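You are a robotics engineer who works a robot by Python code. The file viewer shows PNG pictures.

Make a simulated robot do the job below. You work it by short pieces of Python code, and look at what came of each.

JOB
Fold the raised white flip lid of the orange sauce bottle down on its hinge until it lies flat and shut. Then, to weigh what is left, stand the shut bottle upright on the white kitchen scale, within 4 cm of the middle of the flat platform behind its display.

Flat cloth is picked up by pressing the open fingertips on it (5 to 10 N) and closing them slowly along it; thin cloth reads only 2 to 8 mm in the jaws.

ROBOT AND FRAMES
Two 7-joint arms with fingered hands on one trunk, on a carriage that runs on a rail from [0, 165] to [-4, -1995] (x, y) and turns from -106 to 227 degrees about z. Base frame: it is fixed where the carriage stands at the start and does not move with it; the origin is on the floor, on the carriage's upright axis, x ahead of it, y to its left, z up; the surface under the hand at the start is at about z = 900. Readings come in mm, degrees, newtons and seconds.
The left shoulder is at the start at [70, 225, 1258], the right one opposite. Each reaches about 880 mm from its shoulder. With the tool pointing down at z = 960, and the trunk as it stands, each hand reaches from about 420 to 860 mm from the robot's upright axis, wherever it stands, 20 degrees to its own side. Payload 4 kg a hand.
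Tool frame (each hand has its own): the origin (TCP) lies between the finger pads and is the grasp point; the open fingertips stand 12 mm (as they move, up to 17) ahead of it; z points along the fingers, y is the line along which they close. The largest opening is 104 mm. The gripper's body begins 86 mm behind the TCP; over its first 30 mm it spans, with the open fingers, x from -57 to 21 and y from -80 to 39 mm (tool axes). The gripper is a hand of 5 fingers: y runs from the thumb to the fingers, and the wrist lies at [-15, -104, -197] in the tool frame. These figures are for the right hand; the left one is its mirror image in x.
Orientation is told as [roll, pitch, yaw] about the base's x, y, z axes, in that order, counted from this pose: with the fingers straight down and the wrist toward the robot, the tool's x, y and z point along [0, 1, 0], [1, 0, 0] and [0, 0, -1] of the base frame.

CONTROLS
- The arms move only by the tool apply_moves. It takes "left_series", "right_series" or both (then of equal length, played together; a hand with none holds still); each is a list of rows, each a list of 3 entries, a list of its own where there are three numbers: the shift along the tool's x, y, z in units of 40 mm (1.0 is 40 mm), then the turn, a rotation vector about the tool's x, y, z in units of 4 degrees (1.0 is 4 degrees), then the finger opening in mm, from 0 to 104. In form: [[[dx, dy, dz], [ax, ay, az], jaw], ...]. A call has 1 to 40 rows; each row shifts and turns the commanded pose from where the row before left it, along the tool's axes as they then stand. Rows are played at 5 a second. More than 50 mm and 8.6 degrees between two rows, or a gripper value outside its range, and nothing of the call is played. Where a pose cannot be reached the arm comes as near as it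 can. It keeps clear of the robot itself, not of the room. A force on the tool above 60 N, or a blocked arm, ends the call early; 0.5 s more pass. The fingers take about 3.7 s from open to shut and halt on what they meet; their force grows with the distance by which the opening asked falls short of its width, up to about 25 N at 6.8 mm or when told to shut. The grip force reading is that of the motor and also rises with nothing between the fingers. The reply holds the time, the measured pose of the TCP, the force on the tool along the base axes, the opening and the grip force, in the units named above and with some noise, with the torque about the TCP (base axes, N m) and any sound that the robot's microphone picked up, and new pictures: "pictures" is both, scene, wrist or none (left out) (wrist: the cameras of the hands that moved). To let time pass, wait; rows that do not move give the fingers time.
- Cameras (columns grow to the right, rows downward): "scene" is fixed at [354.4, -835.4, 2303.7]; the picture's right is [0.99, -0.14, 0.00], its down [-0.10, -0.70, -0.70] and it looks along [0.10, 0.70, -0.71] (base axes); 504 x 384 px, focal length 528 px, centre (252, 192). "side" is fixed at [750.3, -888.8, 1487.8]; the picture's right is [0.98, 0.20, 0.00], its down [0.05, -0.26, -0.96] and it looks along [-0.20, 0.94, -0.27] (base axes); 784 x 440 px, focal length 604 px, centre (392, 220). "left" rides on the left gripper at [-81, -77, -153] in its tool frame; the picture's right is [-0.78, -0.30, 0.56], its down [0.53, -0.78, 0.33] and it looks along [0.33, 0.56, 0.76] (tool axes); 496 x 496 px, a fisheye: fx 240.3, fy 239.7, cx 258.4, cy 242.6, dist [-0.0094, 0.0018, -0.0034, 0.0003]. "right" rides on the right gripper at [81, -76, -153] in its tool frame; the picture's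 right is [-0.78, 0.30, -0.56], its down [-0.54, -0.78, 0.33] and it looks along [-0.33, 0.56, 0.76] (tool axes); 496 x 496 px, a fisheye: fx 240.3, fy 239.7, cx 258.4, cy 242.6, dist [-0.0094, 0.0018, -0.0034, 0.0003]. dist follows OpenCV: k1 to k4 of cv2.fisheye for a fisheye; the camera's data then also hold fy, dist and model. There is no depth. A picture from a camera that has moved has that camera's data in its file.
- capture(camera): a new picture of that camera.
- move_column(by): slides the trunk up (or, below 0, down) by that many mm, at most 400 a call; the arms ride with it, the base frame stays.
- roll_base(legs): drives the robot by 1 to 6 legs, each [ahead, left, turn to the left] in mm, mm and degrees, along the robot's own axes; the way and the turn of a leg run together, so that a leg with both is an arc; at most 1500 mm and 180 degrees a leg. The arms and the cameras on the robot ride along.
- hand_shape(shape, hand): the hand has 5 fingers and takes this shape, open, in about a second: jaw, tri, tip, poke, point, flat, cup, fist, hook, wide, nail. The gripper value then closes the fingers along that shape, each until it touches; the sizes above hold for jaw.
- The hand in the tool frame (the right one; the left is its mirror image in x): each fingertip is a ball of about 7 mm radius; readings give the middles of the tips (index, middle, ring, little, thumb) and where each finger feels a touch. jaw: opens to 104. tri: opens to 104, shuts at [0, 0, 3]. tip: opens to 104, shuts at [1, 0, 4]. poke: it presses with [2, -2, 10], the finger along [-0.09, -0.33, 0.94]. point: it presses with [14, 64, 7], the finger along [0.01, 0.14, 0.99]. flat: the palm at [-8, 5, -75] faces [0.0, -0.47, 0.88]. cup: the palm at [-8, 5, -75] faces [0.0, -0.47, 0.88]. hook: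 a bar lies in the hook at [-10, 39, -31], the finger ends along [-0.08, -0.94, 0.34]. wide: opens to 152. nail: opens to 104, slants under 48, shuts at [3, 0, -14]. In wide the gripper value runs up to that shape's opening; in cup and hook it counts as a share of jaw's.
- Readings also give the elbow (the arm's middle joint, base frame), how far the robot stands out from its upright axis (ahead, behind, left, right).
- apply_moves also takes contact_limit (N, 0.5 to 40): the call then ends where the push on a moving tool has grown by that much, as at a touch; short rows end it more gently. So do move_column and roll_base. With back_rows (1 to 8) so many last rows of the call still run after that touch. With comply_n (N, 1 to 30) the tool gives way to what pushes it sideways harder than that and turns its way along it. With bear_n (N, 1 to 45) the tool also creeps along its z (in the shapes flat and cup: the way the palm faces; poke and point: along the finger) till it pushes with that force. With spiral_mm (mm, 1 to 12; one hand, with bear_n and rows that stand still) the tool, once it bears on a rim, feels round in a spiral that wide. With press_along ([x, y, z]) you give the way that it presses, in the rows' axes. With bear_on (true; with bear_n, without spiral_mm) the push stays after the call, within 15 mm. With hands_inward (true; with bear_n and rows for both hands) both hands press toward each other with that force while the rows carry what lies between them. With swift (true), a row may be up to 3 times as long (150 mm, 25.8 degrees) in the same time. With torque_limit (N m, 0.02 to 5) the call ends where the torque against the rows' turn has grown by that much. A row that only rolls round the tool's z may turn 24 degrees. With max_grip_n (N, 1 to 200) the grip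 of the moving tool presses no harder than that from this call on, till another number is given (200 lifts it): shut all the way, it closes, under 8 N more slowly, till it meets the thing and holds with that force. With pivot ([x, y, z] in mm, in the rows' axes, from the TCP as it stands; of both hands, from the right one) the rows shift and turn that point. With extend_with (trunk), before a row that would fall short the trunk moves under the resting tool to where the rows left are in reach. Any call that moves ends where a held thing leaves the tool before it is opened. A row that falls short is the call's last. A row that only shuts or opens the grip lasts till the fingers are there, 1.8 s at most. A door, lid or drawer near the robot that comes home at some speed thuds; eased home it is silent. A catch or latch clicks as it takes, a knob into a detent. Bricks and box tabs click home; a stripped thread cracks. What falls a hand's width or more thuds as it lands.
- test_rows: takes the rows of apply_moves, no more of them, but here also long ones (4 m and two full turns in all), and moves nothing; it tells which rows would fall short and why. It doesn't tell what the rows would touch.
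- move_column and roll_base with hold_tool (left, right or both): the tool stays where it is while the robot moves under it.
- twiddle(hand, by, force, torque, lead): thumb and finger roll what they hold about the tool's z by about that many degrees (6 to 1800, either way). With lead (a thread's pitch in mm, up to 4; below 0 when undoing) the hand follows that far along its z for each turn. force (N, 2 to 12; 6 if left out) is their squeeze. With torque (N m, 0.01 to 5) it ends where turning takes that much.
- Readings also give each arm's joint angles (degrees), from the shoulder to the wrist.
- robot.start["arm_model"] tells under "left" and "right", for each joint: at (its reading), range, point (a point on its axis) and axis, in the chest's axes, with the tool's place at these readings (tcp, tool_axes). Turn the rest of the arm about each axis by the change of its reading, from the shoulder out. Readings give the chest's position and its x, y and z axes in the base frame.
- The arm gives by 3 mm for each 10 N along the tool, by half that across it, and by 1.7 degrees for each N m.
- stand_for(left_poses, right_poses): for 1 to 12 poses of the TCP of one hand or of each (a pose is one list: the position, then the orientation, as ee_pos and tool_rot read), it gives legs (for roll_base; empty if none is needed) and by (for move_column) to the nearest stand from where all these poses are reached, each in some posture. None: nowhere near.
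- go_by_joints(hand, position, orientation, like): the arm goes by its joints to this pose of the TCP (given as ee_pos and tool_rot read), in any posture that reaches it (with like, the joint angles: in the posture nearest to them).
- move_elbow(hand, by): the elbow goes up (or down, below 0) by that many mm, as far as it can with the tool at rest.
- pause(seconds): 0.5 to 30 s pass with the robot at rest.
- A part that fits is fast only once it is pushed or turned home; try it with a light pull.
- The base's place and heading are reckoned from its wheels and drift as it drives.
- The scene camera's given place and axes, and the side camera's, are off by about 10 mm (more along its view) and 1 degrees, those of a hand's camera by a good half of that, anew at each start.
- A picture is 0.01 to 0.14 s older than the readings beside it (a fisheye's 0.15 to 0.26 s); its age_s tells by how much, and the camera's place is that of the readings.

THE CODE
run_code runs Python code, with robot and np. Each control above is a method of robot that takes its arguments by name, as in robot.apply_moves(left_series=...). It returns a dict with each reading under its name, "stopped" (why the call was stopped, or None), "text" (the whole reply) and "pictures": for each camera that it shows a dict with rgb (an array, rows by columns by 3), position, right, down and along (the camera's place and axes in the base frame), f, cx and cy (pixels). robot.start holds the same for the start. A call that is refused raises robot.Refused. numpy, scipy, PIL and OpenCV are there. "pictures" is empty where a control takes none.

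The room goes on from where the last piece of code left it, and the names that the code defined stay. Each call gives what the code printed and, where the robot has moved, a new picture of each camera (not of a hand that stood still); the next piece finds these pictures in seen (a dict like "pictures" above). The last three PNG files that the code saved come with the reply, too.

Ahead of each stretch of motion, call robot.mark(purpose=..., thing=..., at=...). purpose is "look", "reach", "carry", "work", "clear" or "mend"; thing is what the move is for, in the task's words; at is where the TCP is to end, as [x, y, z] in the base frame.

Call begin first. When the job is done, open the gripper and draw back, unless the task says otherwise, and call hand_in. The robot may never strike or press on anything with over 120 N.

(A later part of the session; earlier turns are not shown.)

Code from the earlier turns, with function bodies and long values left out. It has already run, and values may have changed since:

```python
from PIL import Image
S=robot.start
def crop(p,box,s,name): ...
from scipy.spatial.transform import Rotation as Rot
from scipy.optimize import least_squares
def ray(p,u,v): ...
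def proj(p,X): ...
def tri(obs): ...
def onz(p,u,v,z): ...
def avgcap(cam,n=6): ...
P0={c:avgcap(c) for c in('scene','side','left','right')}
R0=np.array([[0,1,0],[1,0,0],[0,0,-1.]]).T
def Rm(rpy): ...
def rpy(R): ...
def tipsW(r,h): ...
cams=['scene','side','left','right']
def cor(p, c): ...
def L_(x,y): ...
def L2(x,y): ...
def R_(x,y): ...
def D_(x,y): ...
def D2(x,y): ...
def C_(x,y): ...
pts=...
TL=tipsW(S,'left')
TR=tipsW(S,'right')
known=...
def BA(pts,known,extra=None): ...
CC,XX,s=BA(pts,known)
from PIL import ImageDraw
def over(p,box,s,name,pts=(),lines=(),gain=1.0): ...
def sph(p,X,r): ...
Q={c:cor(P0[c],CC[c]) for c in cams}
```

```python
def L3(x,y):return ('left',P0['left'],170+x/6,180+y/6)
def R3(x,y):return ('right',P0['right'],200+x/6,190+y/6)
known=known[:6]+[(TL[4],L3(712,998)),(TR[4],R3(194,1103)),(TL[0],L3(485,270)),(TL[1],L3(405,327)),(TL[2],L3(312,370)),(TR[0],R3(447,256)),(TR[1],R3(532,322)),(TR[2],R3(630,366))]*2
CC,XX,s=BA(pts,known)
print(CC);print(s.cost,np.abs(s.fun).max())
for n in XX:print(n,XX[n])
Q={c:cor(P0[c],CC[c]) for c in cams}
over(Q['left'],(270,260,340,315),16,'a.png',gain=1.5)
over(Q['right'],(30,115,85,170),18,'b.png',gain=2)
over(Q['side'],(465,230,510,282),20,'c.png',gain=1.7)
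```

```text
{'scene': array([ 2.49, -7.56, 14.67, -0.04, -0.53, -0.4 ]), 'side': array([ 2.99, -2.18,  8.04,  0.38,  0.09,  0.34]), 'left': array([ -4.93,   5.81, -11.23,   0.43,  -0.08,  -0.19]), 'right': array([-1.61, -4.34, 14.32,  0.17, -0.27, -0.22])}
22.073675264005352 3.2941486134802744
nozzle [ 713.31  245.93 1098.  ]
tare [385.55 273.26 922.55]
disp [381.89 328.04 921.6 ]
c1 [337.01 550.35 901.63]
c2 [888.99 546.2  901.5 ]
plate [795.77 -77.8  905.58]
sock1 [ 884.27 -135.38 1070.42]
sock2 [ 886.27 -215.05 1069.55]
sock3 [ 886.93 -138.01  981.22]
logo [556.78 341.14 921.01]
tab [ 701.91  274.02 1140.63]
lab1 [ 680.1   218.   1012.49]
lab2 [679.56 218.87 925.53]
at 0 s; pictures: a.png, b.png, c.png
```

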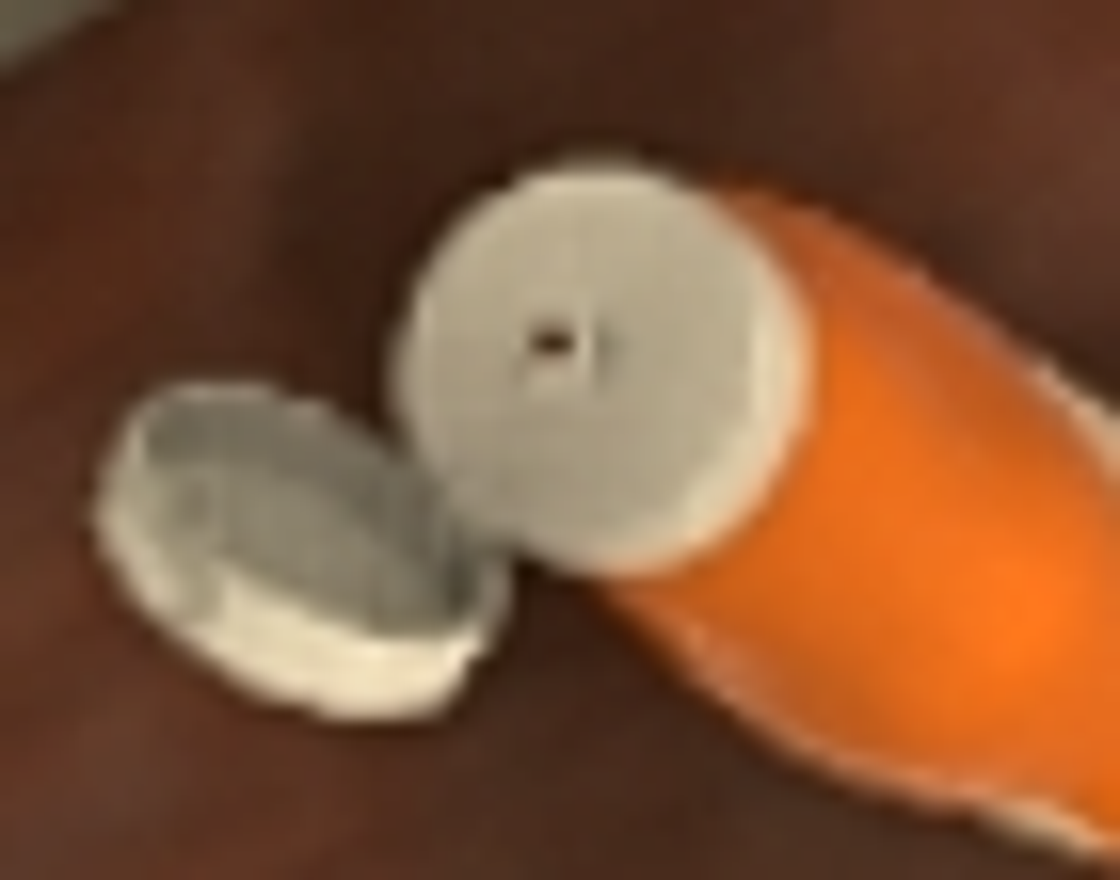

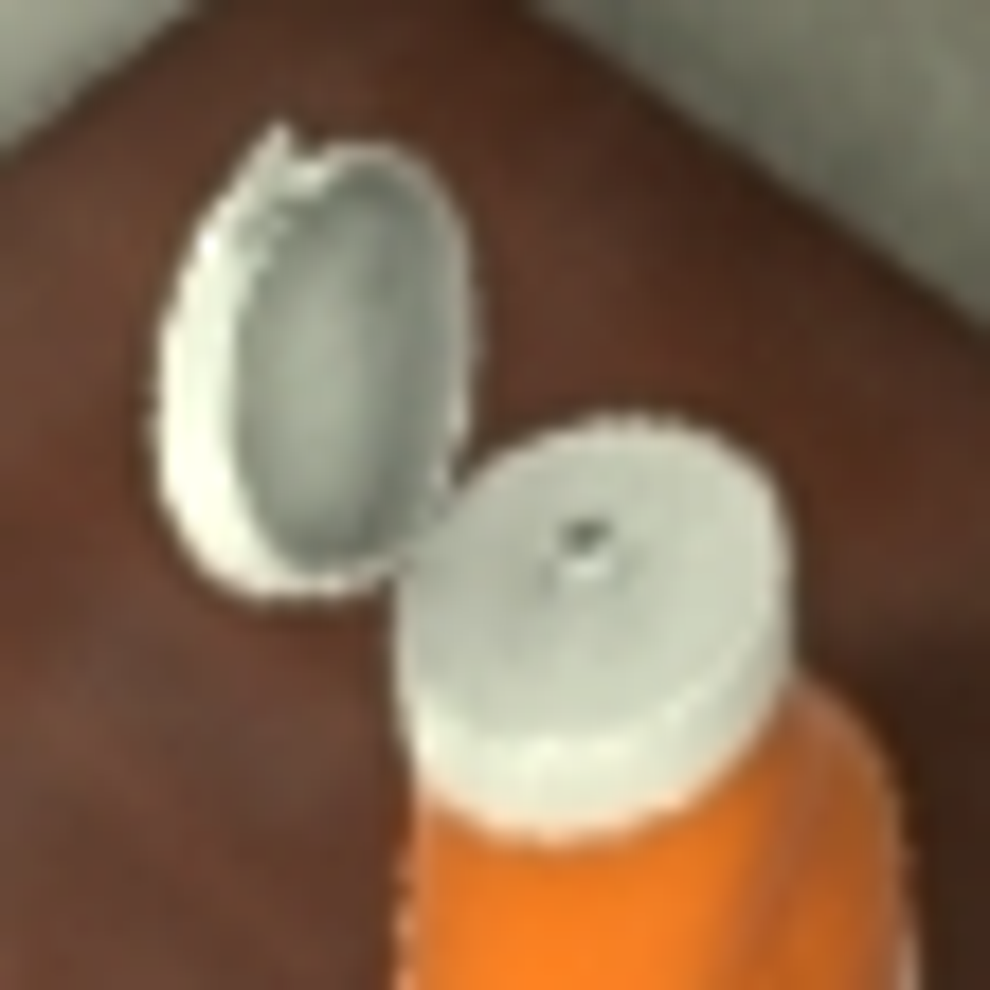

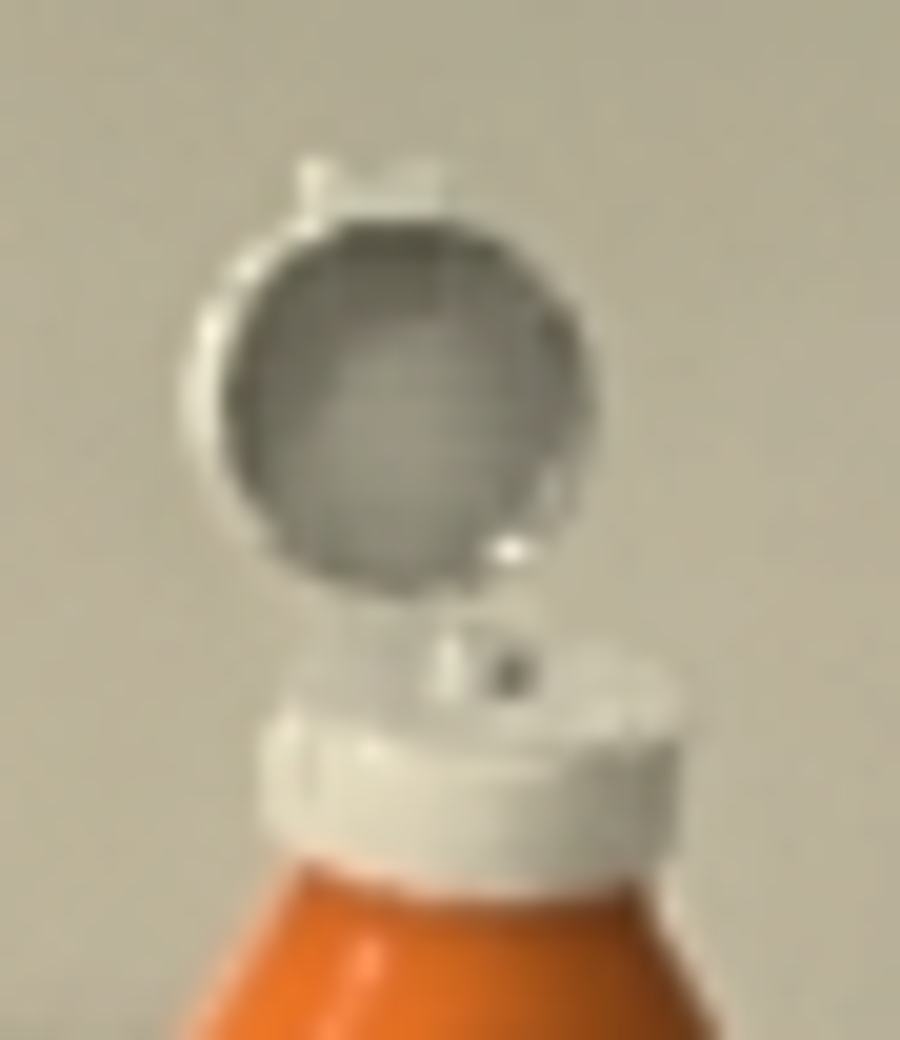

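```python
pts['nozzle']=[('left',P0['left'],270+553/16,260+343/16),('right',P0['right'],30+587/18,115+533/18),('side',P0['side'],489.0,262.0),C_(714,210)]
CC,XX,s=BA(pts,known);print(CC,s.cost,XX['nozzle'],XX['tab'],XX['c1'],XX['tare'])
Q={c:cor(P0[c],CC[c]) for c in cams}
tt=np.linspace(0,2*np.pi,181)[:,None]
ez=np.array([0,0,1.])
def model(v):
    cx,cy,zt,r,phi,ang,th,hc,hr,hz=v
    b=np.array([np.cos(np.radians(phi)),np.sin(np.radians(phi)),0]); a=np.cross(b,ez)
    c=np.array([cx,cy,zt]);H=c+b*(r+hr)+ez*hz
    A=np.radians(ang);u=-b*np.cos(A)+ez*np.sin(A);n=ez*np.cos(A)+b*np.sin(A)
    circ=lambda c,e1,e2:c+r*(np.cos(tt)*e1+np.sin(tt)*e2)
    lc=H+u*(r+hr)-n*hz
    return dict(top=circ(c,a,b),bot=circ(c-ez*hc,a,b),rim=circ(lc,a,u),back=circ(lc+n*th,a,u))
ob=[]
def add(c,o,s,key,L):
    for x,y in L: ob.append((c,key,o[0]+x/s,o[1]+y/s))
add('left',(270,260),16,'top',[(390,370),(430,255),(510,180),(600,160),(752,340),(700,480),(430,490)])
add('left',(270,260),16,'bot',[(812,360),(770,490),(660,570),(770,240)])
add('left',(270,260),16,'rim',[(210,378),(320,398),(400,445),(512,580),(400,650),(300,620),(135,410)])
add('left',(270,260),16,'back',[(95,510),(150,620),(260,700),(380,722)])
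add('right',(30,115),18,'top',[(640,418),(740,450),(790,560),(520,448),(395,620),(540,738),(680,695)])
add('right',(30,115),18,'bot',[(560,840),(450,810),(700,795),(780,700)])
add('right',(30,115),18,'rim',[(370,142),(445,200),(475,330),(455,470),(330,585),(250,520),(222,400)])
add('right',(30,115),18,'back',[(155,420),(170,310),(175,530),(250,598)])
add('side',(465,230),20,'rim',[(598,410),(212,400),(400,208),(400,612),(540,265),(265,270),(265,545)])
add('side',(465,230),20,'back',[(180,390),(205,300)])
add('side',(465,230),20,'top',[(682,705),(268,700),(480,770)])
add('side',(465,230),20,'bot',[(480,905),(260,815),(678,840),(360,888),(600,895)])
def fm(v):
    M=model(v);r=[]
    for c,k,u,w in ob:
        pp=proj(Q[c],M[k]);A=pp[:-1];B=pp[1:];d=B-A;t=np.clip((([u,w]-A)*d).sum(1)/(d*d).sum(1),0,1)
        r.append(np.linalg.norm(A+d*t[:,None]-[u,w],axis=1).min()/.4)
    return np.r_[r,(v[8]-1)/2,v[9]/2]
s=least_squares(fm,[712,245,1093,19.5,112,105,9,13,1,0],loss='soft_l1');mv=s.x;print(mv,s.cost)
M=model(mv)
ims=[over(Q['left'],(270,260,340,315),10,None,lines=M.values(),gain=1.5),over(Q['right'],(30,115,85,170),10,None,lines=M.values(),gain=2),over(Q['side'],(465,230,510,285),10,None,lines=M.values(),gain=1.7),over(Q['scene'],(305,185,340,240),10,None,lines=M.values(),gain=1.5)]
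def cat(ims,name):
    W=sum(i.width for i in ims);H=max(i.height for i in ims);o=Image.new('RGB',(W,H));x=0
    for i in ims:o.paste(i,(x,0));x+=i.width
    o.save(name)
cat(ims,'a.png')
for xy in[(283,857),(542,728),(703,1068),(424,1166),(541,1087),(535,1068)]:
    print(onz(Q['left'],*L_(*xy)[2:],921.5))
for xy in[(252,244),(541,259),(521,362),(208,344)]:
    print(onz(Q['side'],*D_(*xy)[2:],921.5))
```

```text
{'scene': array([ 2.28, -6.94, 14.36, -0.02, -0.53, -0.42]), 'side': array([ 2.85, -2.  ,  7.3 ,  0.39,  0.1 ,  0.34]), 'left': array([ -4.77,   5.84, -11.22,   0.43,  -0.1 ,  -0.19]), 'right': array([-1.74, -4.37, 13.73,  0.18, -0.25, -0.21])} 20.501284159086453 [ 712.19  245.09 1100.54] [ 701.97  274.55 1140.49] [337.06 550.29 901.67] [385.61 273.18 922.58]
[ 712.15  245.18 1094.99   20.03  111.51  111.57    9.38   14.43   -0.32    1.99] 10.500338184995062
[568.47 424.23 921.5 ]
[581.18 255.3  921.5 ]
[359.35 242.61 921.5 ]
[348.19 409.11 921.5 ]
[382.17 327.87 921.5 ]
[395.34 327.27 921.5 ]
[344.04 408.98 921.5 ]
[574.54 422.6  921.5 ]
[585.75 244.76 921.5 ]
[365.76 230.64 921.5 ]
at 0 s; pictures: none, as the robot has not moved
```

View /workdir/runs/start0/a.png

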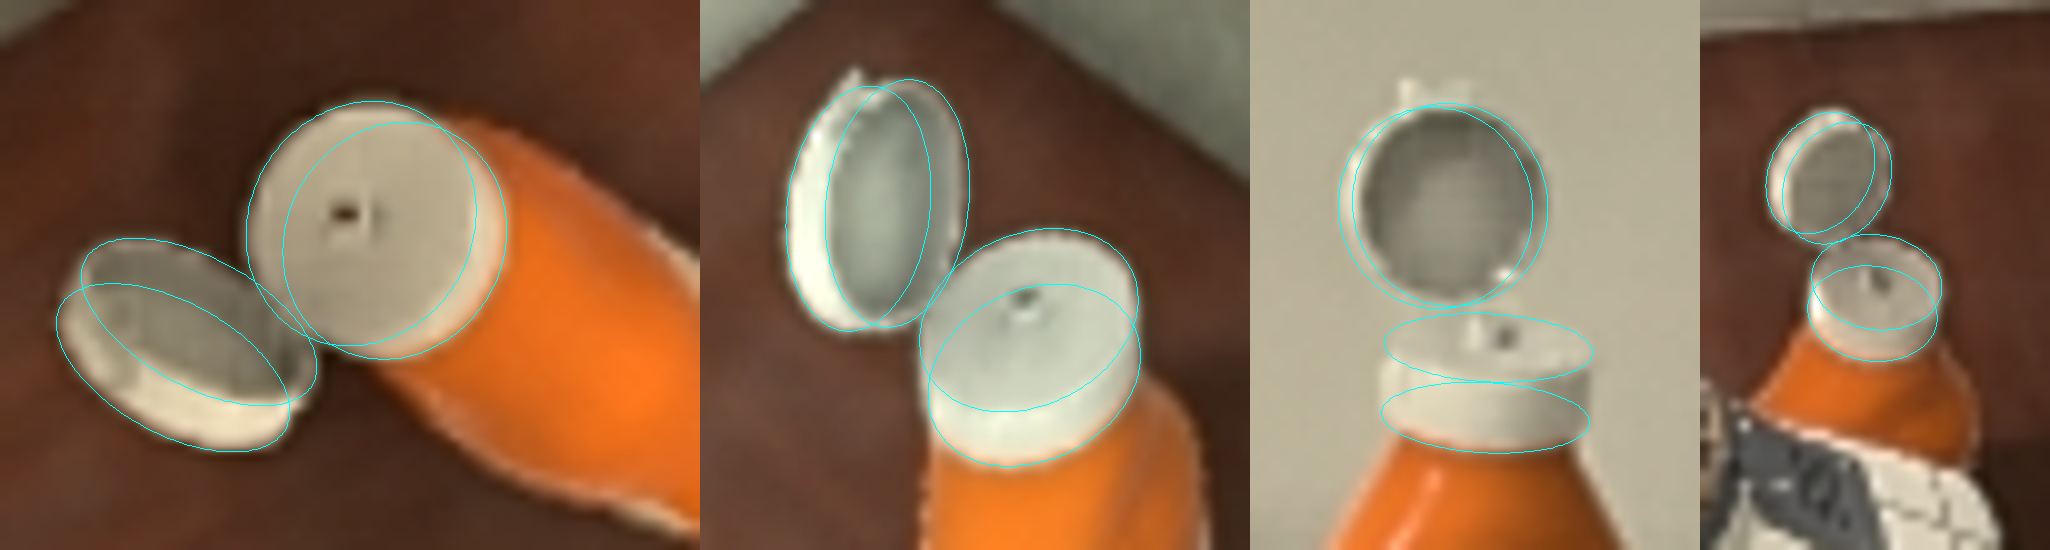

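```python
print('wall/floor',onz(Q['left'],*L_(622,1125)[2:],0),onz(Q['left'],*L_(655,1225)[2:],0),onz(Q['scene'],*C_(0,792)[2:],0),onz(Q['scene'],*C_(146,775)[2:],0))
def T(*o): return tri([(Q[a[0]],a[2],a[3]) for a in o])
print('handle',T(L2(560,1150),R_(455,972),D_(358,476),C_(482,708)))
print('box',T(L_(578,215),R_(575,410),D_(874,432),C_(910,512)))
print('dehyd centre',T(L2(630,1070),R_(548,1008),D_(351,580),C_(510,803)))
# bottle body
cB=np.array([mv[0],mv[1],0]);phi=mv[4]
bv=np.array([np.cos(np.radians(phi)),np.sin(np.radians(phi)),0]);av=np.cross(bv,ez)
def sect(z,A,B,n=2.6,c=cB,av=av,bv=bv):
    cs=np.cos(tt);sn=np.sin(tt)
    return c+ez*z+A*np.sign(cs)*abs(cs)**(2/n)*av+B*np.sign(sn)*abs(sn)**(2/n)*bv
Ls=[sect(903,39,23),sect(915,41,25),sect(970,38,23),sect(1025,41,25)]
cat([over(Q['left'],(275,260,365,325),8,None,lines=Ls,gain=1.5),over(Q['right'],(35,125,95,230),8,None,lines=Ls,gain=2),over(Q['side'],(455,255,520,370),8,None,lines=Ls,gain=1.7)],'a.png')
cat([over(Q['left'],(275,260,365,325),8,None,gain=1.5),over(Q['right'],(35,125,95,230),8,None,gain=2),over(Q['side'],(455,255,520,370),8,None,gain=1.7)],'b.png')
_=robot.capture(camera='side')
```

```text
wall/floor [-70.69 553.13   0.  ] [-287.08  556.49    0.  ] [175.17 555.89   0.  ] [318.01 556.56   0.  ]
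handle (array([530.78,   4.82, 960.07]), [array([ 1.45, -0.94]), array([-0.39, -0.59]), array([0.82, 1.88]), array([-0.84, -1.21])])
box (array([812.72, 104.71, 962.78]), [array([-0.47, -1.86]), array([ 0.37, -1.52]), array([-1.07,  2.05]), array([-1.56, -0.23])])
dehyd centre (array([538.27, -45.3 , 930.26]), [array([-0.17, -1.04]), array([ 0.37, -0.45]), array([ 0.68, -0.06]), array([-1.49,  0.  ])])
at 0 s; pictures: a.png, b.png
```

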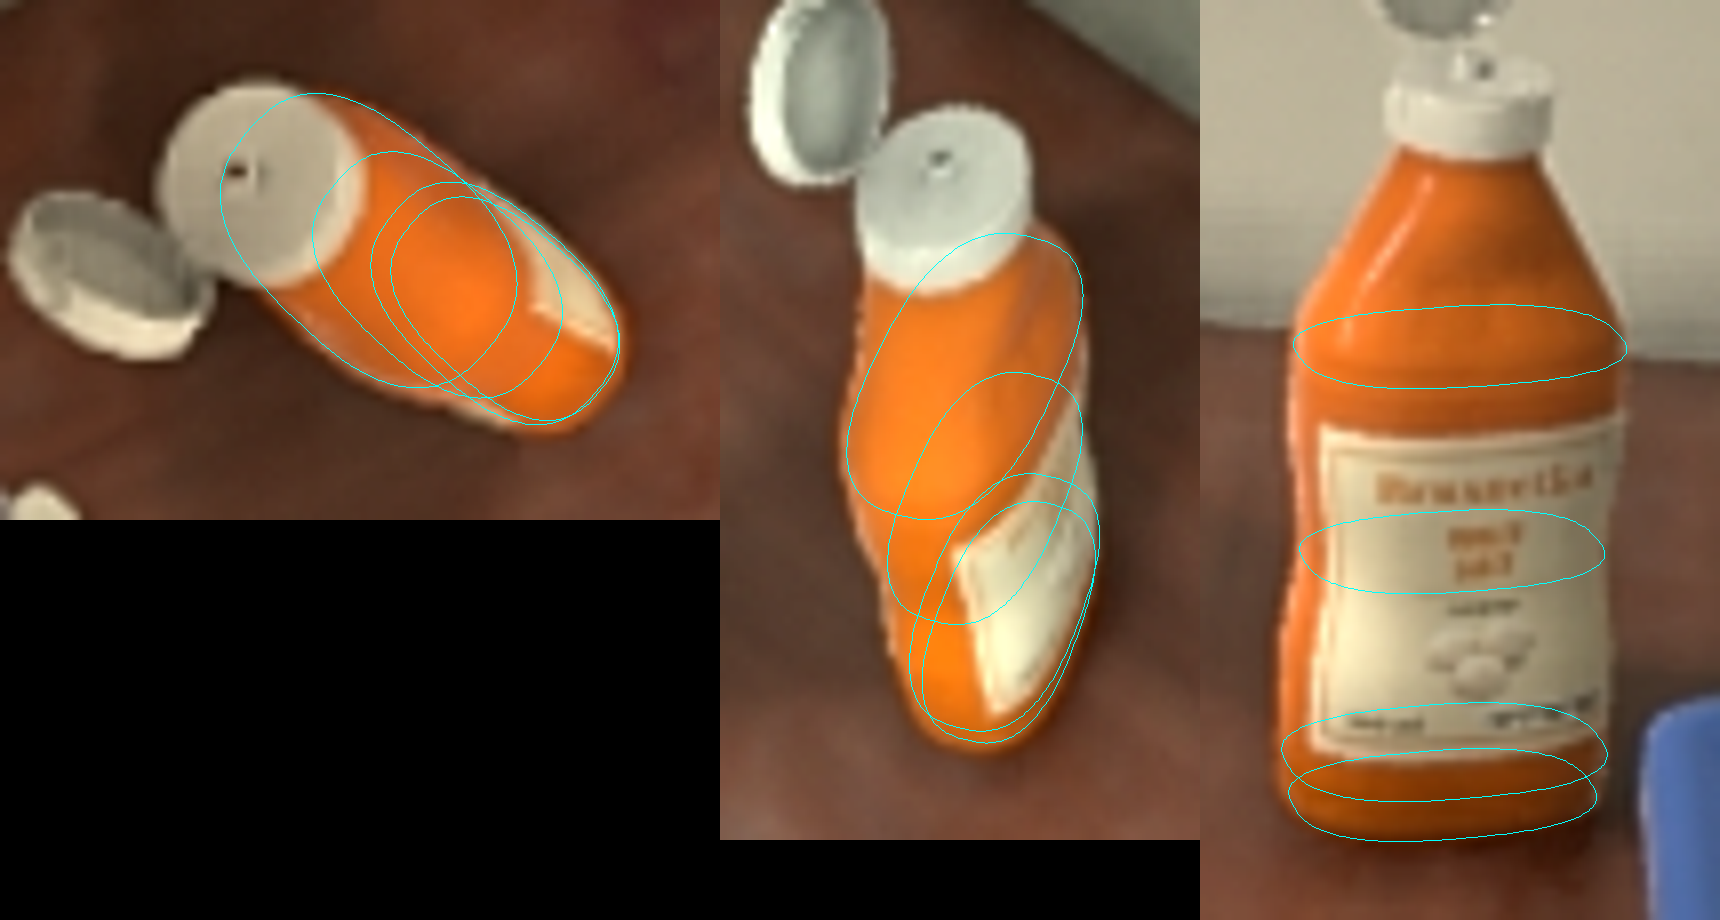

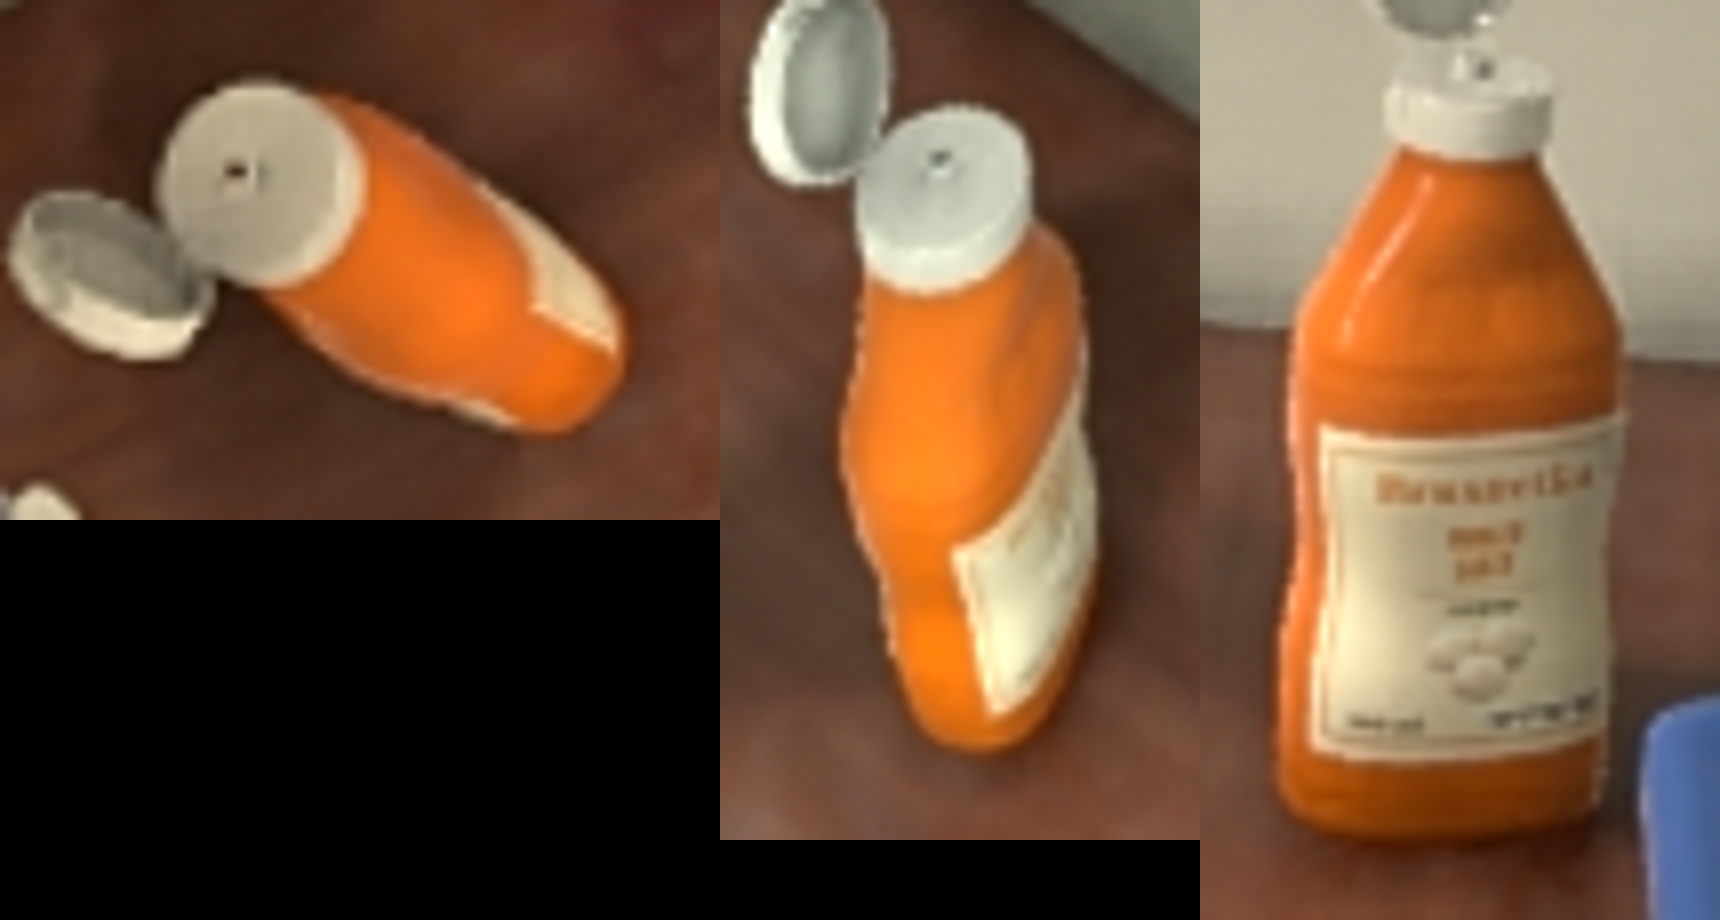

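```python
AM=S['arm_model']
def fk(h,q):
    m=AM[h];R=np.eye(3);t=np.zeros(3);Pn=[];Ax=[]
    for i in range(7):
        p=np.array(m['point'][i]);a=np.array(m['axis'][i]);a=a/np.linalg.norm(a)
        Pn.append(R@p+t);Ax.append(R@a)
        Ri=Rot.from_rotvec(a*np.radians(q[i]-m['at'][i])).as_matrix()
        t=t+R@(p-Ri@p);R=R@Ri
    return R@np.array(m['tcp'])+t,R@np.array(m['tool_axes']).T,np.array(Pn),np.array(Ax)
def chest(y,hd,z): return np.array([0,y,z]),Rot.from_euler('z',hd,degrees=True).as_matrix()
def ik(h,pos,R,ch,q0,it=60):
    c,Rc=ch;p=Rc.T@(np.array(pos)-c);Rt=Rc.T@R;q=np.array(q0,float);rg=np.array(AM[h]['range'])
    for _ in range(it):
        t,Rr,Pn,Ax=fk(h,q);e=np.r_[(p-t)/300,Rot.from_matrix(Rt@Rr.T).as_rotvec()]
        if np.linalg.norm(e)<1e-3:break
        J=np.r_[np.cross(Ax,t-Pn).T/300,Ax.T]
        dq=J.T@np.linalg.solve(J@J.T+1e-3*np.eye(6),e);dq*=min(1,.3/np.abs(dq).max())
        q=np.clip(q+np.degrees(dq),rg[:,0],rg[:,1])
    return q,np.linalg.norm(e),Pn@Rc.T+c
def sideR(head,pitch):
    h=np.radians(head);p=np.radians(pitch)
    z=np.array([np.cos(h)*np.cos(p),np.sin(h)*np.cos(p),-np.sin(p)]);y=np.array([np.sin(h),-np.cos(h),0]);return np.stack([np.cross(y,z),y,z],1)
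for h in('left','right'):
    Pn=np.array(AM[h]['point']);print(np.linalg.norm(Pn[3]-Pn[1]),np.linalg.norm(Pn[5]-Pn[3]),[round(np.linalg.norm(np.subtract(*fk(h,[0,0,0,e,0,0,0])[2][[5,1]]))) for e in(2,20,30,40,50,60)])
Rg=sideR(21.5,20);pg=np.array([712,245,995.])
print(rpy(Rg),pg+Rg@[-15,-104,-197])
Rp=sideR(60,20);pp=np.array([487,334,1016.])
r=robot.stand_for(right_poses=[list(pg)+list(rpy(Rg)),list(pg-90*Rg[:,2])+list(rpy(Rg)),list(pp)+list(rpy(Rp))],left_poses=[[692,296,1125,0,0,-20],[714,240,1110,0,0,-20]])
print(r)
```

```text
340.52747319416096 320.6794817259127 [661, 657, 648, 634, 615, 592]
340.5330674104939 320.6260282634584 [661, 657, 648, 634, 615, 592]
[ 70.    0.  -68.5] [ 496.87  272.04 1048.28]
{'stopped': None, 'text': 'legs: [[0.3, 165.5, 0.0]]\nby: 0.0', 'legs': [[0.3, 165.5, 0.0]], 'by': 0.0, 'pictures': {}}
at 0 s; pictures: scene, side
```

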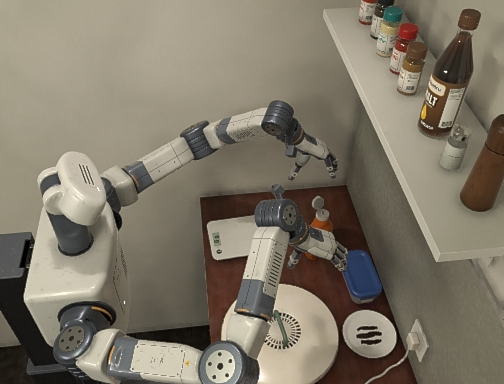

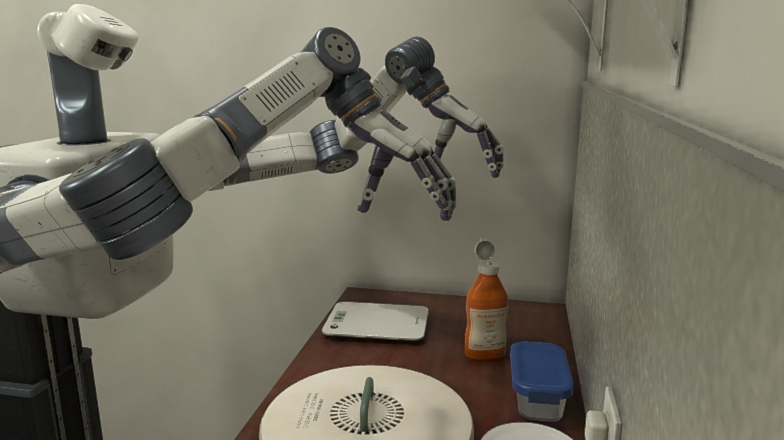

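```python
from scipy.spatial.transform import Slerp
def segd(a,b,c,d):
    s=np.linspace(0,1,15)[:,None];A=a+(b-a)*s;B=c+(d-c)*s
    return np.linalg.norm(A[:,None]-B[None],axis=2).min()
def caps(h,pos,R,Pn,shape='jaw'):
    m=np.array([1 if h=='right' else -1,1,1]);W=lambda *v:pos+R@(m*np.array(v,float))
    C={'upper':(Pn[1],Pn[3],60),'elbow':(Pn[3],Pn[3],80),'fore':(Pn[3],Pn[5],50),'wrist':(Pn[5],W(-15,-55,-132),52),'palm':(W(-15,-55,-132),W(-15,15,-90),40),'cam':(W(81,-76,-153),W(40,-76,-153),32)}
    if shape=='jaw': C.update(th=(W(0,-40,-100),W(0,-60,2),12),f1=(W(10,35,-80),W(6,60,3),12),f4=(W(-48,30,-80),W(-43,57,-19),12))
    else: C.update(fist=(W(-15,0,-50),W(-15,-15,-60),42),f1=(W(10,30,-70),W(2,0,3),10))
    return C
def clear(CL,CR):
    return min((round(segd(a[0],a[1],b[0],b[1])-a[2]-b[2]),k,l) for k,a in CL.items() for l,b in CR.items())
def lerp(p0,Ra,p1,Rb,n,ease=True):
    s=np.linspace(0,1,n+1)[1:]
    if ease: s=0.5*s+0.5*(3*s**2-2*s**3)
    sl=Slerp([0,1],Rot.from_matrix([Ra,Rb]))
    return [(np.array(p0)+(np.array(p1)-p0)*t,sl(min(t,1)).as_matrix()) for t in s]
ch=chest(0,22,1258)
qL=S['left_joint angles'];qR=S['right_joint angles']
pL=np.array(S['left_ee_pos']);pR=np.array(S['right_ee_pos'])
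for hd in np.linspace(0,22,12):
    qL,eL,PL=ik('left',pL,R0,chest(0,hd,1258),qL);qR,eR,PR=ik('right',pR,R0,chest(0,hd,1258),qR)
print(qL,PL[3],qR,PR[3])
Rg=sideR(21.5,15);pg=np.array([712,245,998.]);pre=pg-90*Rg[:,2]
RL=Rm([-8,-14,-20]);print('finger dir',RL@[0.09,-.33,.94])
pl1=cB+bv*75+ez*1150
def sim(Lp,Rp,qL,qR,ch,shape='poke',step=2):
    for i,((a,A),(b,B)) in enumerate(zip(Lp,Rp)):
        qL,eL,PL=ik('left',a,A,ch,qL);qR,eR,PR=ik('right',b,B,ch,qR)
        if i%step==step-1 or i==len(Lp)-1: print(i,qL.round(),round(eL,2),PL[3].round(),'|',qR.round(),round(eR,2),PR[3].round(),PR[5].round(),clear(caps('left',a,A,PL,shape),caps('right',b,B,PR)))
    return qL,qR
qL,qR=sim(lerp(pL,R0,pl1,RL,18),lerp(pR,R0,pre,Rg,18),qL,qR,ch)
pl2=cB+bv*55+ez*1125
qL,qR=sim(lerp(pl1,RL,pl2,RL,4),lerp(pre,Rg,pg,Rg,4),qL,qR,ch)
pl3=cB-bv*8+ez*1114
qL,qR=sim(lerp(pl2,RL,pl3,RL,4),lerp(pg,Rg,pg,Rg,4),qL,qR,ch)
pl4=pl3+[0,30,150]
qL,qR=sim(lerp(pl3,RL,pl4,RL,4),lerp(pg,Rg,pg+[0,0,50],Rg,4),qL,qR,ch)
qL,qR=sim(lerp(pl4,RL,pl4,RL,8),lerp(pg+[0,0,50],Rg,np.array([487,334,1019]),sideR(70,15),8),qL,qR,ch)
```

```text
[ 99.65   0.81 -59.72  49.99  61.65 -85.5   22.92] [ 294.63  348.29 1324.94] [ 106.87   55.86  -71.26  106.95 -107.44  106.06 -114.87] [ 432.07 -360.09 1324.08]
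finger dir [-0.1  -0.01 -1.  ]
1 [ 98.   3. -59.  52.  62. -84.  22.] 0.0 [ 293.  359. 1315.] | [ 104.   56.  -72.  111. -111.  103. -105.] 0.0 [ 435. -359. 1314.] [ 490.  -75. 1452.] (80, 'cam', 'cam')
3 [ 95.   5. -59.  55.  63. -81.  20.] 0.0 [ 289.  372. 1300.] | [ 100.   55.  -73.  116. -119.  100.  -91.] 0.0 [ 441. -353. 1301.] [ 475.  -54. 1413.] (76, 'cam', 'cam')
5 [ 93.   7. -58.  57.  63. -78.  17.] 0.0 [ 285.  386. 1284.] | [  95.   52.  -76.  121. -130.   98.  -73.] 0.0 [ 452. -335. 1283.] [ 458.  -25. 1362.] (74, 'cam', 'cam')
7 [ 90.  10. -56.  58.  65. -75.  13.] 0.0 [ 279.  399. 1266.] | [  89.   46.  -80.  122. -144.  101.  -55.] 0.0 [ 468. -303. 1258.] [ 441.   14. 1304.] (74, 'cam', 'cam')
9 [ 87.  12. -55.  59.  67. -72.   8.] 0.0 [ 273.  409. 1249.] | [  83.   38.  -85.  119. -158.  105.  -38.] 0.0 [ 480. -256. 1225.] [ 427.   60. 1243.] (78, 'cam', 'cam')
11 [ 84.  13. -54.  58.  69. -69.   3.] 0.0 [ 268.  416. 1234.] | [  83.   28.  -96.  112. -164.  108.  -17.] 0.0 [ 487. -200. 1221.] [ 417.  110. 1184.] (85, 'cam', 'cam')
13 [ 81.  14. -52.  57.  71. -66.  -3.] 0.0 [ 263.  421. 1221.] | [  84.   18. -105.  101. -164.  110.    2.] 0.0 [ 485. -139. 1219.] [ 412.  161. 1130.] (95, 'cam', 'cam')
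15 [ 80.  15. -51.  56.  74. -64.  -8.] 0.0 [ 260.  424. 1211.] | [  82.    9. -109.   89. -164.  111.   14.] 0.0 [ 471.  -88. 1202.] [ 411.  206. 1087.] (105, 'cam', 'cam')
17 [ 79.  15. -50.  54.  76. -63. -12.] 0.0 [ 258.  424. 1204.] | [  79.    2. -111.   79. -164.  111.   21.] 0.0 [ 455.  -52. 1185.] [ 412.  239. 1058.] (114, 'cam', 'cam')
1 [ 77.  14. -50.  54.  75. -62. -12.] 0.0 [ 260.  420. 1198.] | [  78.   -1. -112.   67. -164.  102.   19.] 0.0 [ 447.  -37. 1180.] [ 452.  255. 1046.] (94, 'cam', 'cam')
3 [ 77.  13. -51.  54.  74. -61. -12.] 0.0 [ 262.  415. 1192.] | [  76.   -6. -112.   52. -164.   92.   17.] 0.0 [ 431.  -13. 1169.] [ 493.  271. 1034.] (63, 'fist', 'cam')
1 [ 77.   9. -52.  52.  72. -59. -10.] 0.0 [ 273.  397. 1193.] | [  76.   -6. -112.   52. -164.   92.   17.] 0.0 [ 431.  -13. 1169.] [ 493.  271. 1034.] (60, 'fist', 'cam')
3 [ 77.   6. -53.  49.  71. -57.  -9.] 0.0 [ 284.  377. 1195.] | [  76.   -6. -112.   52. -164.   92.   17.] 0.0 [ 431.  -13. 1169.] [ 493.  271. 1034.] (55, 'wrist', 'cam')
1 [ 85.   5. -51.  44.  74. -63. -10.] 0.0 [ 291.  375. 1242.] | [  79.   -4. -111.   56. -163.   94.   16.] 0.0 [ 439.  -19. 1185.] [ 493.  271. 1060.] (91, 'fist', 'cam')
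3 [ 95.   2. -49.  33.  77. -68. -15.] 0.0 [ 296.  357. 1299.] | [  81.   -3. -110.   59. -162.   96.   14.] 0.0 [ 445.  -24. 1200.] [ 493.  271. 1084.] (127, 'fist', 'cam')
1 [ 95.   2. -49.  33.  77. -68. -15.] 0.0 [ 296.  357. 1299.] | [  83.    0. -113.   73. -164.   96.   17.] 0.0 [ 455.  -42. 1209.] [ 446.  251. 1079.] (155, 'elbow', 'wrist')
3 [ 95.   2. -49.  33.  77. -68. -15.] 0.0 [ 296.  357. 1299.] | [  88.    0. -122.   87. -164.   93.   24.] 0.0 [ 458.  -41. 1237.] [ 389.  223. 1070.] (131, 'elbow', 'cam')
5 [ 95.   2. -49.  33.  77. -68. -15.] 0.0 [ 296.  357. 1299.] | [  95.   -5. -132.   96. -164.   88.   34.] 0.0 [ 446.  -16. 1277.] [ 345.  199. 1061.] (109, 'elbow', 'cam')
7 [ 95.   2. -49.  33.  77. -68. -15.] 0.0 [ 296.  357. 1299.] | [ 102.  -12. -140.  100. -164.   83.   43.] 0.0 [ 420.   17. 1309.] [ 322.  187. 1056.] (102, 'elbow', 'cam')
at 0 s; pictures: none, as the robot has not moved
```

```python
robot.mark(purpose="reach",thing="orange sauce bottle",at=[712,245,998])
r=robot.roll_base(legs=[[0,0,22]],hold_tool='both')
print(r['text'])
last=r
```

```text
time: 3.8
left_ee_pos: [660.8, 222.4, 1279.7]
left_tool_rot: [0.1, 0.2, 0.0]
left_contact_force: [-0.1, -0.6, -1.0]
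left_wrist_torque: [-0.01, 0.03, 0.0]
left_finger_gap: 103.7
left_finger_force: 0.0
left_shape: jaw
left_fingertips: [[-6.5, 57.7, 2.8], [11.2, 58.5, 4.5], [28.4, 60.2, 0.3], [42.8, 56.6, -19.2], [0.2, -59.2, 2.6]]
left_joint angles: [99.4, 0.1, -58.7, 49.2, 60.5, -85.9, 22.6]
left_elbow: [295.4, 344.7, 1323.2]
right_ee_pos: [604.0, -75.7, 1280.5]
right_tool_rot: [0.0, -0.1, -0.1]
right_contact_force: [-0.1, 0.9, 0.3]
right_wrist_torque: [-0.02, 0.0, -0.02]
right_finger_gap: 103.7
right_finger_force: 0.1
right_shape: jaw
right_fingertips: [[6.0, 58.1, 2.8], [-11.9, 59.7, 3.7], [-28.1, 59.1, 0.6], [-43.1, 57.5, -19.6], [-0.1, -59.0, 2.2]]
right_joint angles: [106.6, 56.2, -71.1, 107.3, -107.6, 105.8, -115.0]
right_elbow: [428.8, -364.3, 1322.6]
trunk travel left (down, up): [-754.0, 186.0]
robot x, y, heading: [-0.6, 2.1, 22.1]
stands out: [775.0, 944.0, 404.0, 2102.0]
chest position: [1.1, 0.2, 1258.3]
chest axes: [[0.9284, 0.3716, 0.0001], [-0.3716, 0.9284, 0.0003], [0.0, -0.0003, 1.0]]
at 4 s; pictures: scene, side
```

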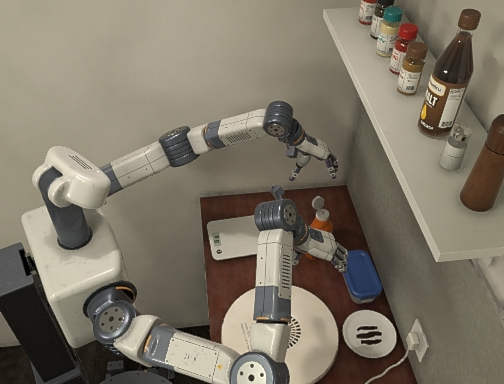

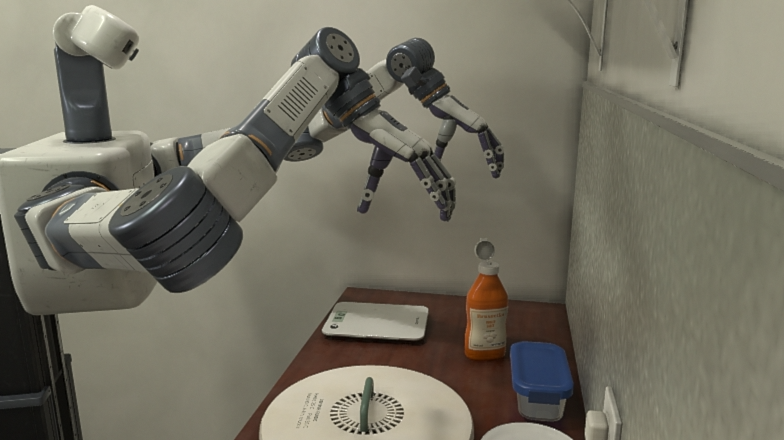

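```python
def pose(r,h): return np.array(r[h+'_ee_pos'],float),Rm(r[h+'_tool_rot'])
def rows(start,path,jaw):
    p,R=start;out=[]
    J=jaw if hasattr(jaw,'__len__') else [jaw]*len(path)
    for (q,Rq),j in zip(path,J):
        out.append([list(map(float,R.T@(q-p)/40)),list(map(float,Rot.from_matrix(R.T@Rq).as_rotvec(degrees=True)/4)),float(j)]);p,R=q,Rq
    return out
cmd={h:pose(last,h) for h in('left','right')}
n=22
Lp=lerp(*cmd['left'],pl1,RL,n);Rp=lerp(*cmd['right'],pre,Rg,n)
rr=rows(cmd['right'],Rp,104);print(max(np.linalg.norm(x[1])*4 for x in rr),max(np.linalg.norm(x[0])*40 for x in rr))
t=robot.test_rows(left_series=rows(cmd['left'],Lp+lerp(pl1,RL,pl2,RL,4)+lerp(pl2,RL,pl3,RL,3)+lerp(pl3,RL,pl4,RL,3)+lerp(pl4,RL,pl4,RL,8),104),
 right_series=rows(cmd['right'],Rp+lerp(pre,Rg,pg,Rg,4)+lerp(pg,Rg,pg,Rg,3)+lerp(pg,Rg,pg+[0,0,50],Rg,3)+lerp(pg+[0,0,50],Rg,np.array([487,334,1019]),sideR(70,15),8),104))
print(t['text'])
```

```text
5.5554766450127895 22.06792943348542
every row is in reach
left fingertips at the last pose, as now bent (base frame): [[767.0, 243.0, 1277.0], [775.0, 258.0, 1274.0], [781.0, 274.0, 1276.0], [781.0, 293.0, 1291.0], [663.0, 287.0, 1249.0]]
right fingertips at the last pose, as now bent (base frame): [[543.0, 318.0, 1024.0], [543.0, 315.0, 1008.0], [540.0, 307.0, 992.0], [531.0, 287.0, 983.0], [433.0, 356.0, 1019.0]]
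at 4 s; pictures: scene, side
```

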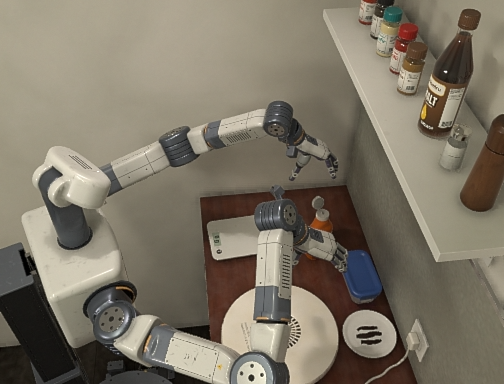

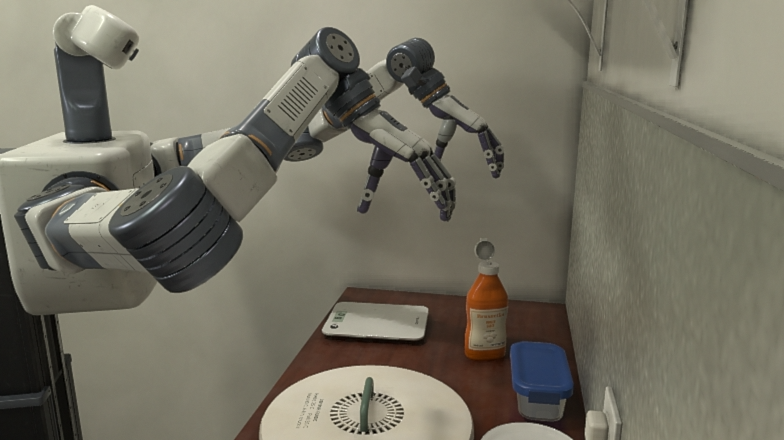

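```python
robot.mark(purpose="reach",thing="orange sauce bottle and its flip lid",at=[712,245,998])
r=robot.hand_shape(shape='poke',hand='left')
print(r['left_fingertips'],r['left_finger_gap'],r['left_ee_pos'],r['left_tool_rot'])
n=18
Lp=lerp(*cmd['left'],pl1,RL,n);Rp=lerp(*cmd['right'],pre,Rg,n)
r=robot.apply_moves(left_series=rows(cmd['left'],Lp,104),right_series=rows(cmd['right'],Rp,104),pictures='none')
print(r['text']);last=r
cmd={'left':(pl1,RL),'right':(pre,Rg)};print(pl1,pre)
```

```text
[[-1.7, 3.3, 3.9], [8.9, -2.6, -44.9], [25.0, -7.9, -49.8], [36.5, -8.4, -57.0], [-11.1, 0.1, -37.7]] 0.0 [660.5, 222.9, 1279.6] [0.1, 0.1, 0.0]
time: 9.5
left_ee_pos: [686.1, 313.3, 1152.6]
left_tool_rot: [-8.0, -14.0, -19.8]
left_contact_force: [0.0, 0.3, -0.1]
left_wrist_torque: [-0.01, 0.0, 0.01]
left_finger_gap: 0.0
left_finger_force: 0.0
left_shape: poke
left_fingertips: [[-3.1, -0.1, 3.0], [9.7, -4.9, -46.9], [24.6, -6.7, -55.1], [37.6, -7.2, -62.7], [-6.5, -2.9, -40.7]]
left_joint angles: [78.0, 14.2, -47.8, 54.0, 74.0, -64.2, -12.4]
left_elbow: [261.4, 420.6, 1202.0]
right_ee_pos: [631.2, 212.0, 1021.3]
right_tool_rot: [75.1, 0.0, -68.4]
right_contact_force: [0.1, -0.4, -0.2]
right_wrist_torque: [0.01, -0.02, 0.03]
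right_finger_gap: 103.8
right_finger_force: 0.2
right_shape: jaw
right_fingertips: [[6.0, 58.1, 2.8], [-11.9, 59.7, 3.7], [-28.1, 59.1, 0.6], [-43.1, 57.5, -19.6], [-0.1, -59.0, 2.2]]
right_joint angles: [85.9, -1.3, -121.1, 79.0, -151.7, 107.4, 29.4]
right_elbow: [454.2, -35.6, 1224.4]
left joints allow a turn about the tool's z of: [30.0, -110.0]
right joints allow a turn about the tool's z of: [250.0, -50.0]
trunk travel left (down, up): [-754.0, 186.0]
robot x, y, heading: [-0.6, 2.1, 22.1]
stands out: [806.0, 944.0, 404.0, 2102.0]
chest position: [0.4, -0.0, 1259.1]
chest axes: [[0.9284, 0.3717, -0.0001], [-0.3717, 0.9284, 0.0003], [0.0002, -0.0002, 1.0]]
[ 684.65  314.96 1150.  ] [ 631.12  213.14 1021.29]
at 10 s; pictures: scene, right, left, side
```

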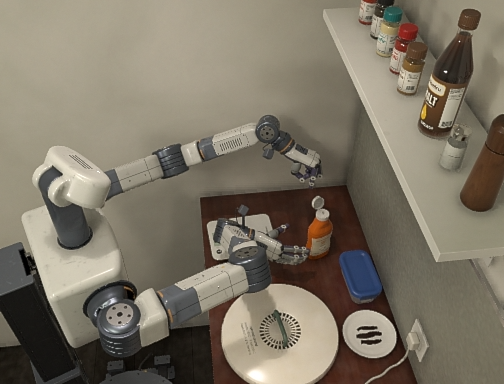

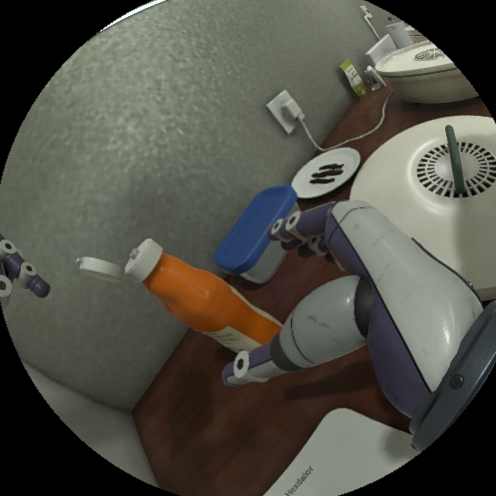

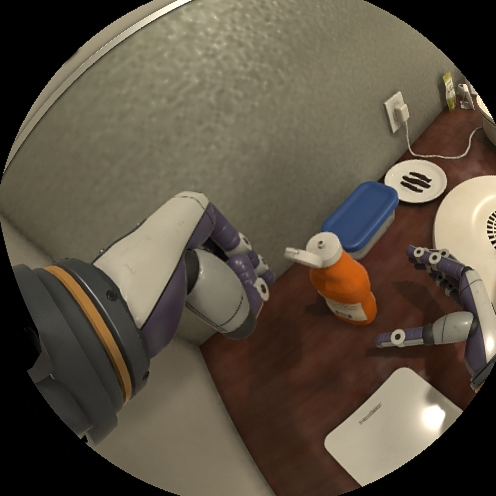

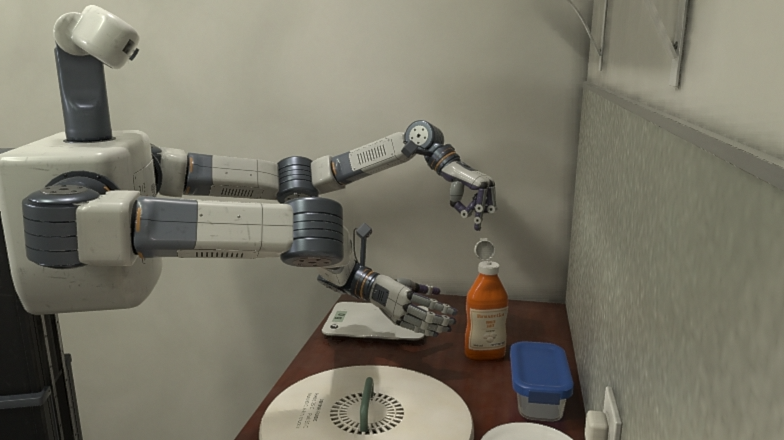

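```python
P1={c:avgcap(c,4) for c in cams};Q1={c:cor(P1[c],CC[c]) for c in cams};r1=last
TL=tipsW(last,'left');TR=tipsW(last,'right')
Ls=[sect(903,39,24),sect(915,41.5,26.5),sect(970,38.5,24.5),sect(1025,41.5,26.5)]+list(M.values())
def tipl(p,T): return [sph(p,x,7) for x in T]
over(Q1['right'],(10,200,310,400),5,'a.png',lines=Ls+tipl(Q1['right'],[TL[0],TR[0],TR[4]]),gain=1.7)
over(Q1['left'],(240,215,450,365),7,'b.png',lines=Ls+tipl(Q1['left'],[TL[0],TR[0],TR[4]]),gain=1.4)
over(Q1['side'],(410,200,520,370),7,'c.png',lines=Ls+tipl(Q1['side'],[TL[0],TR[0],TR[4]]),gain=1.6)
```

```text
at 10 s; pictures: a.png, b.png, c.png
```

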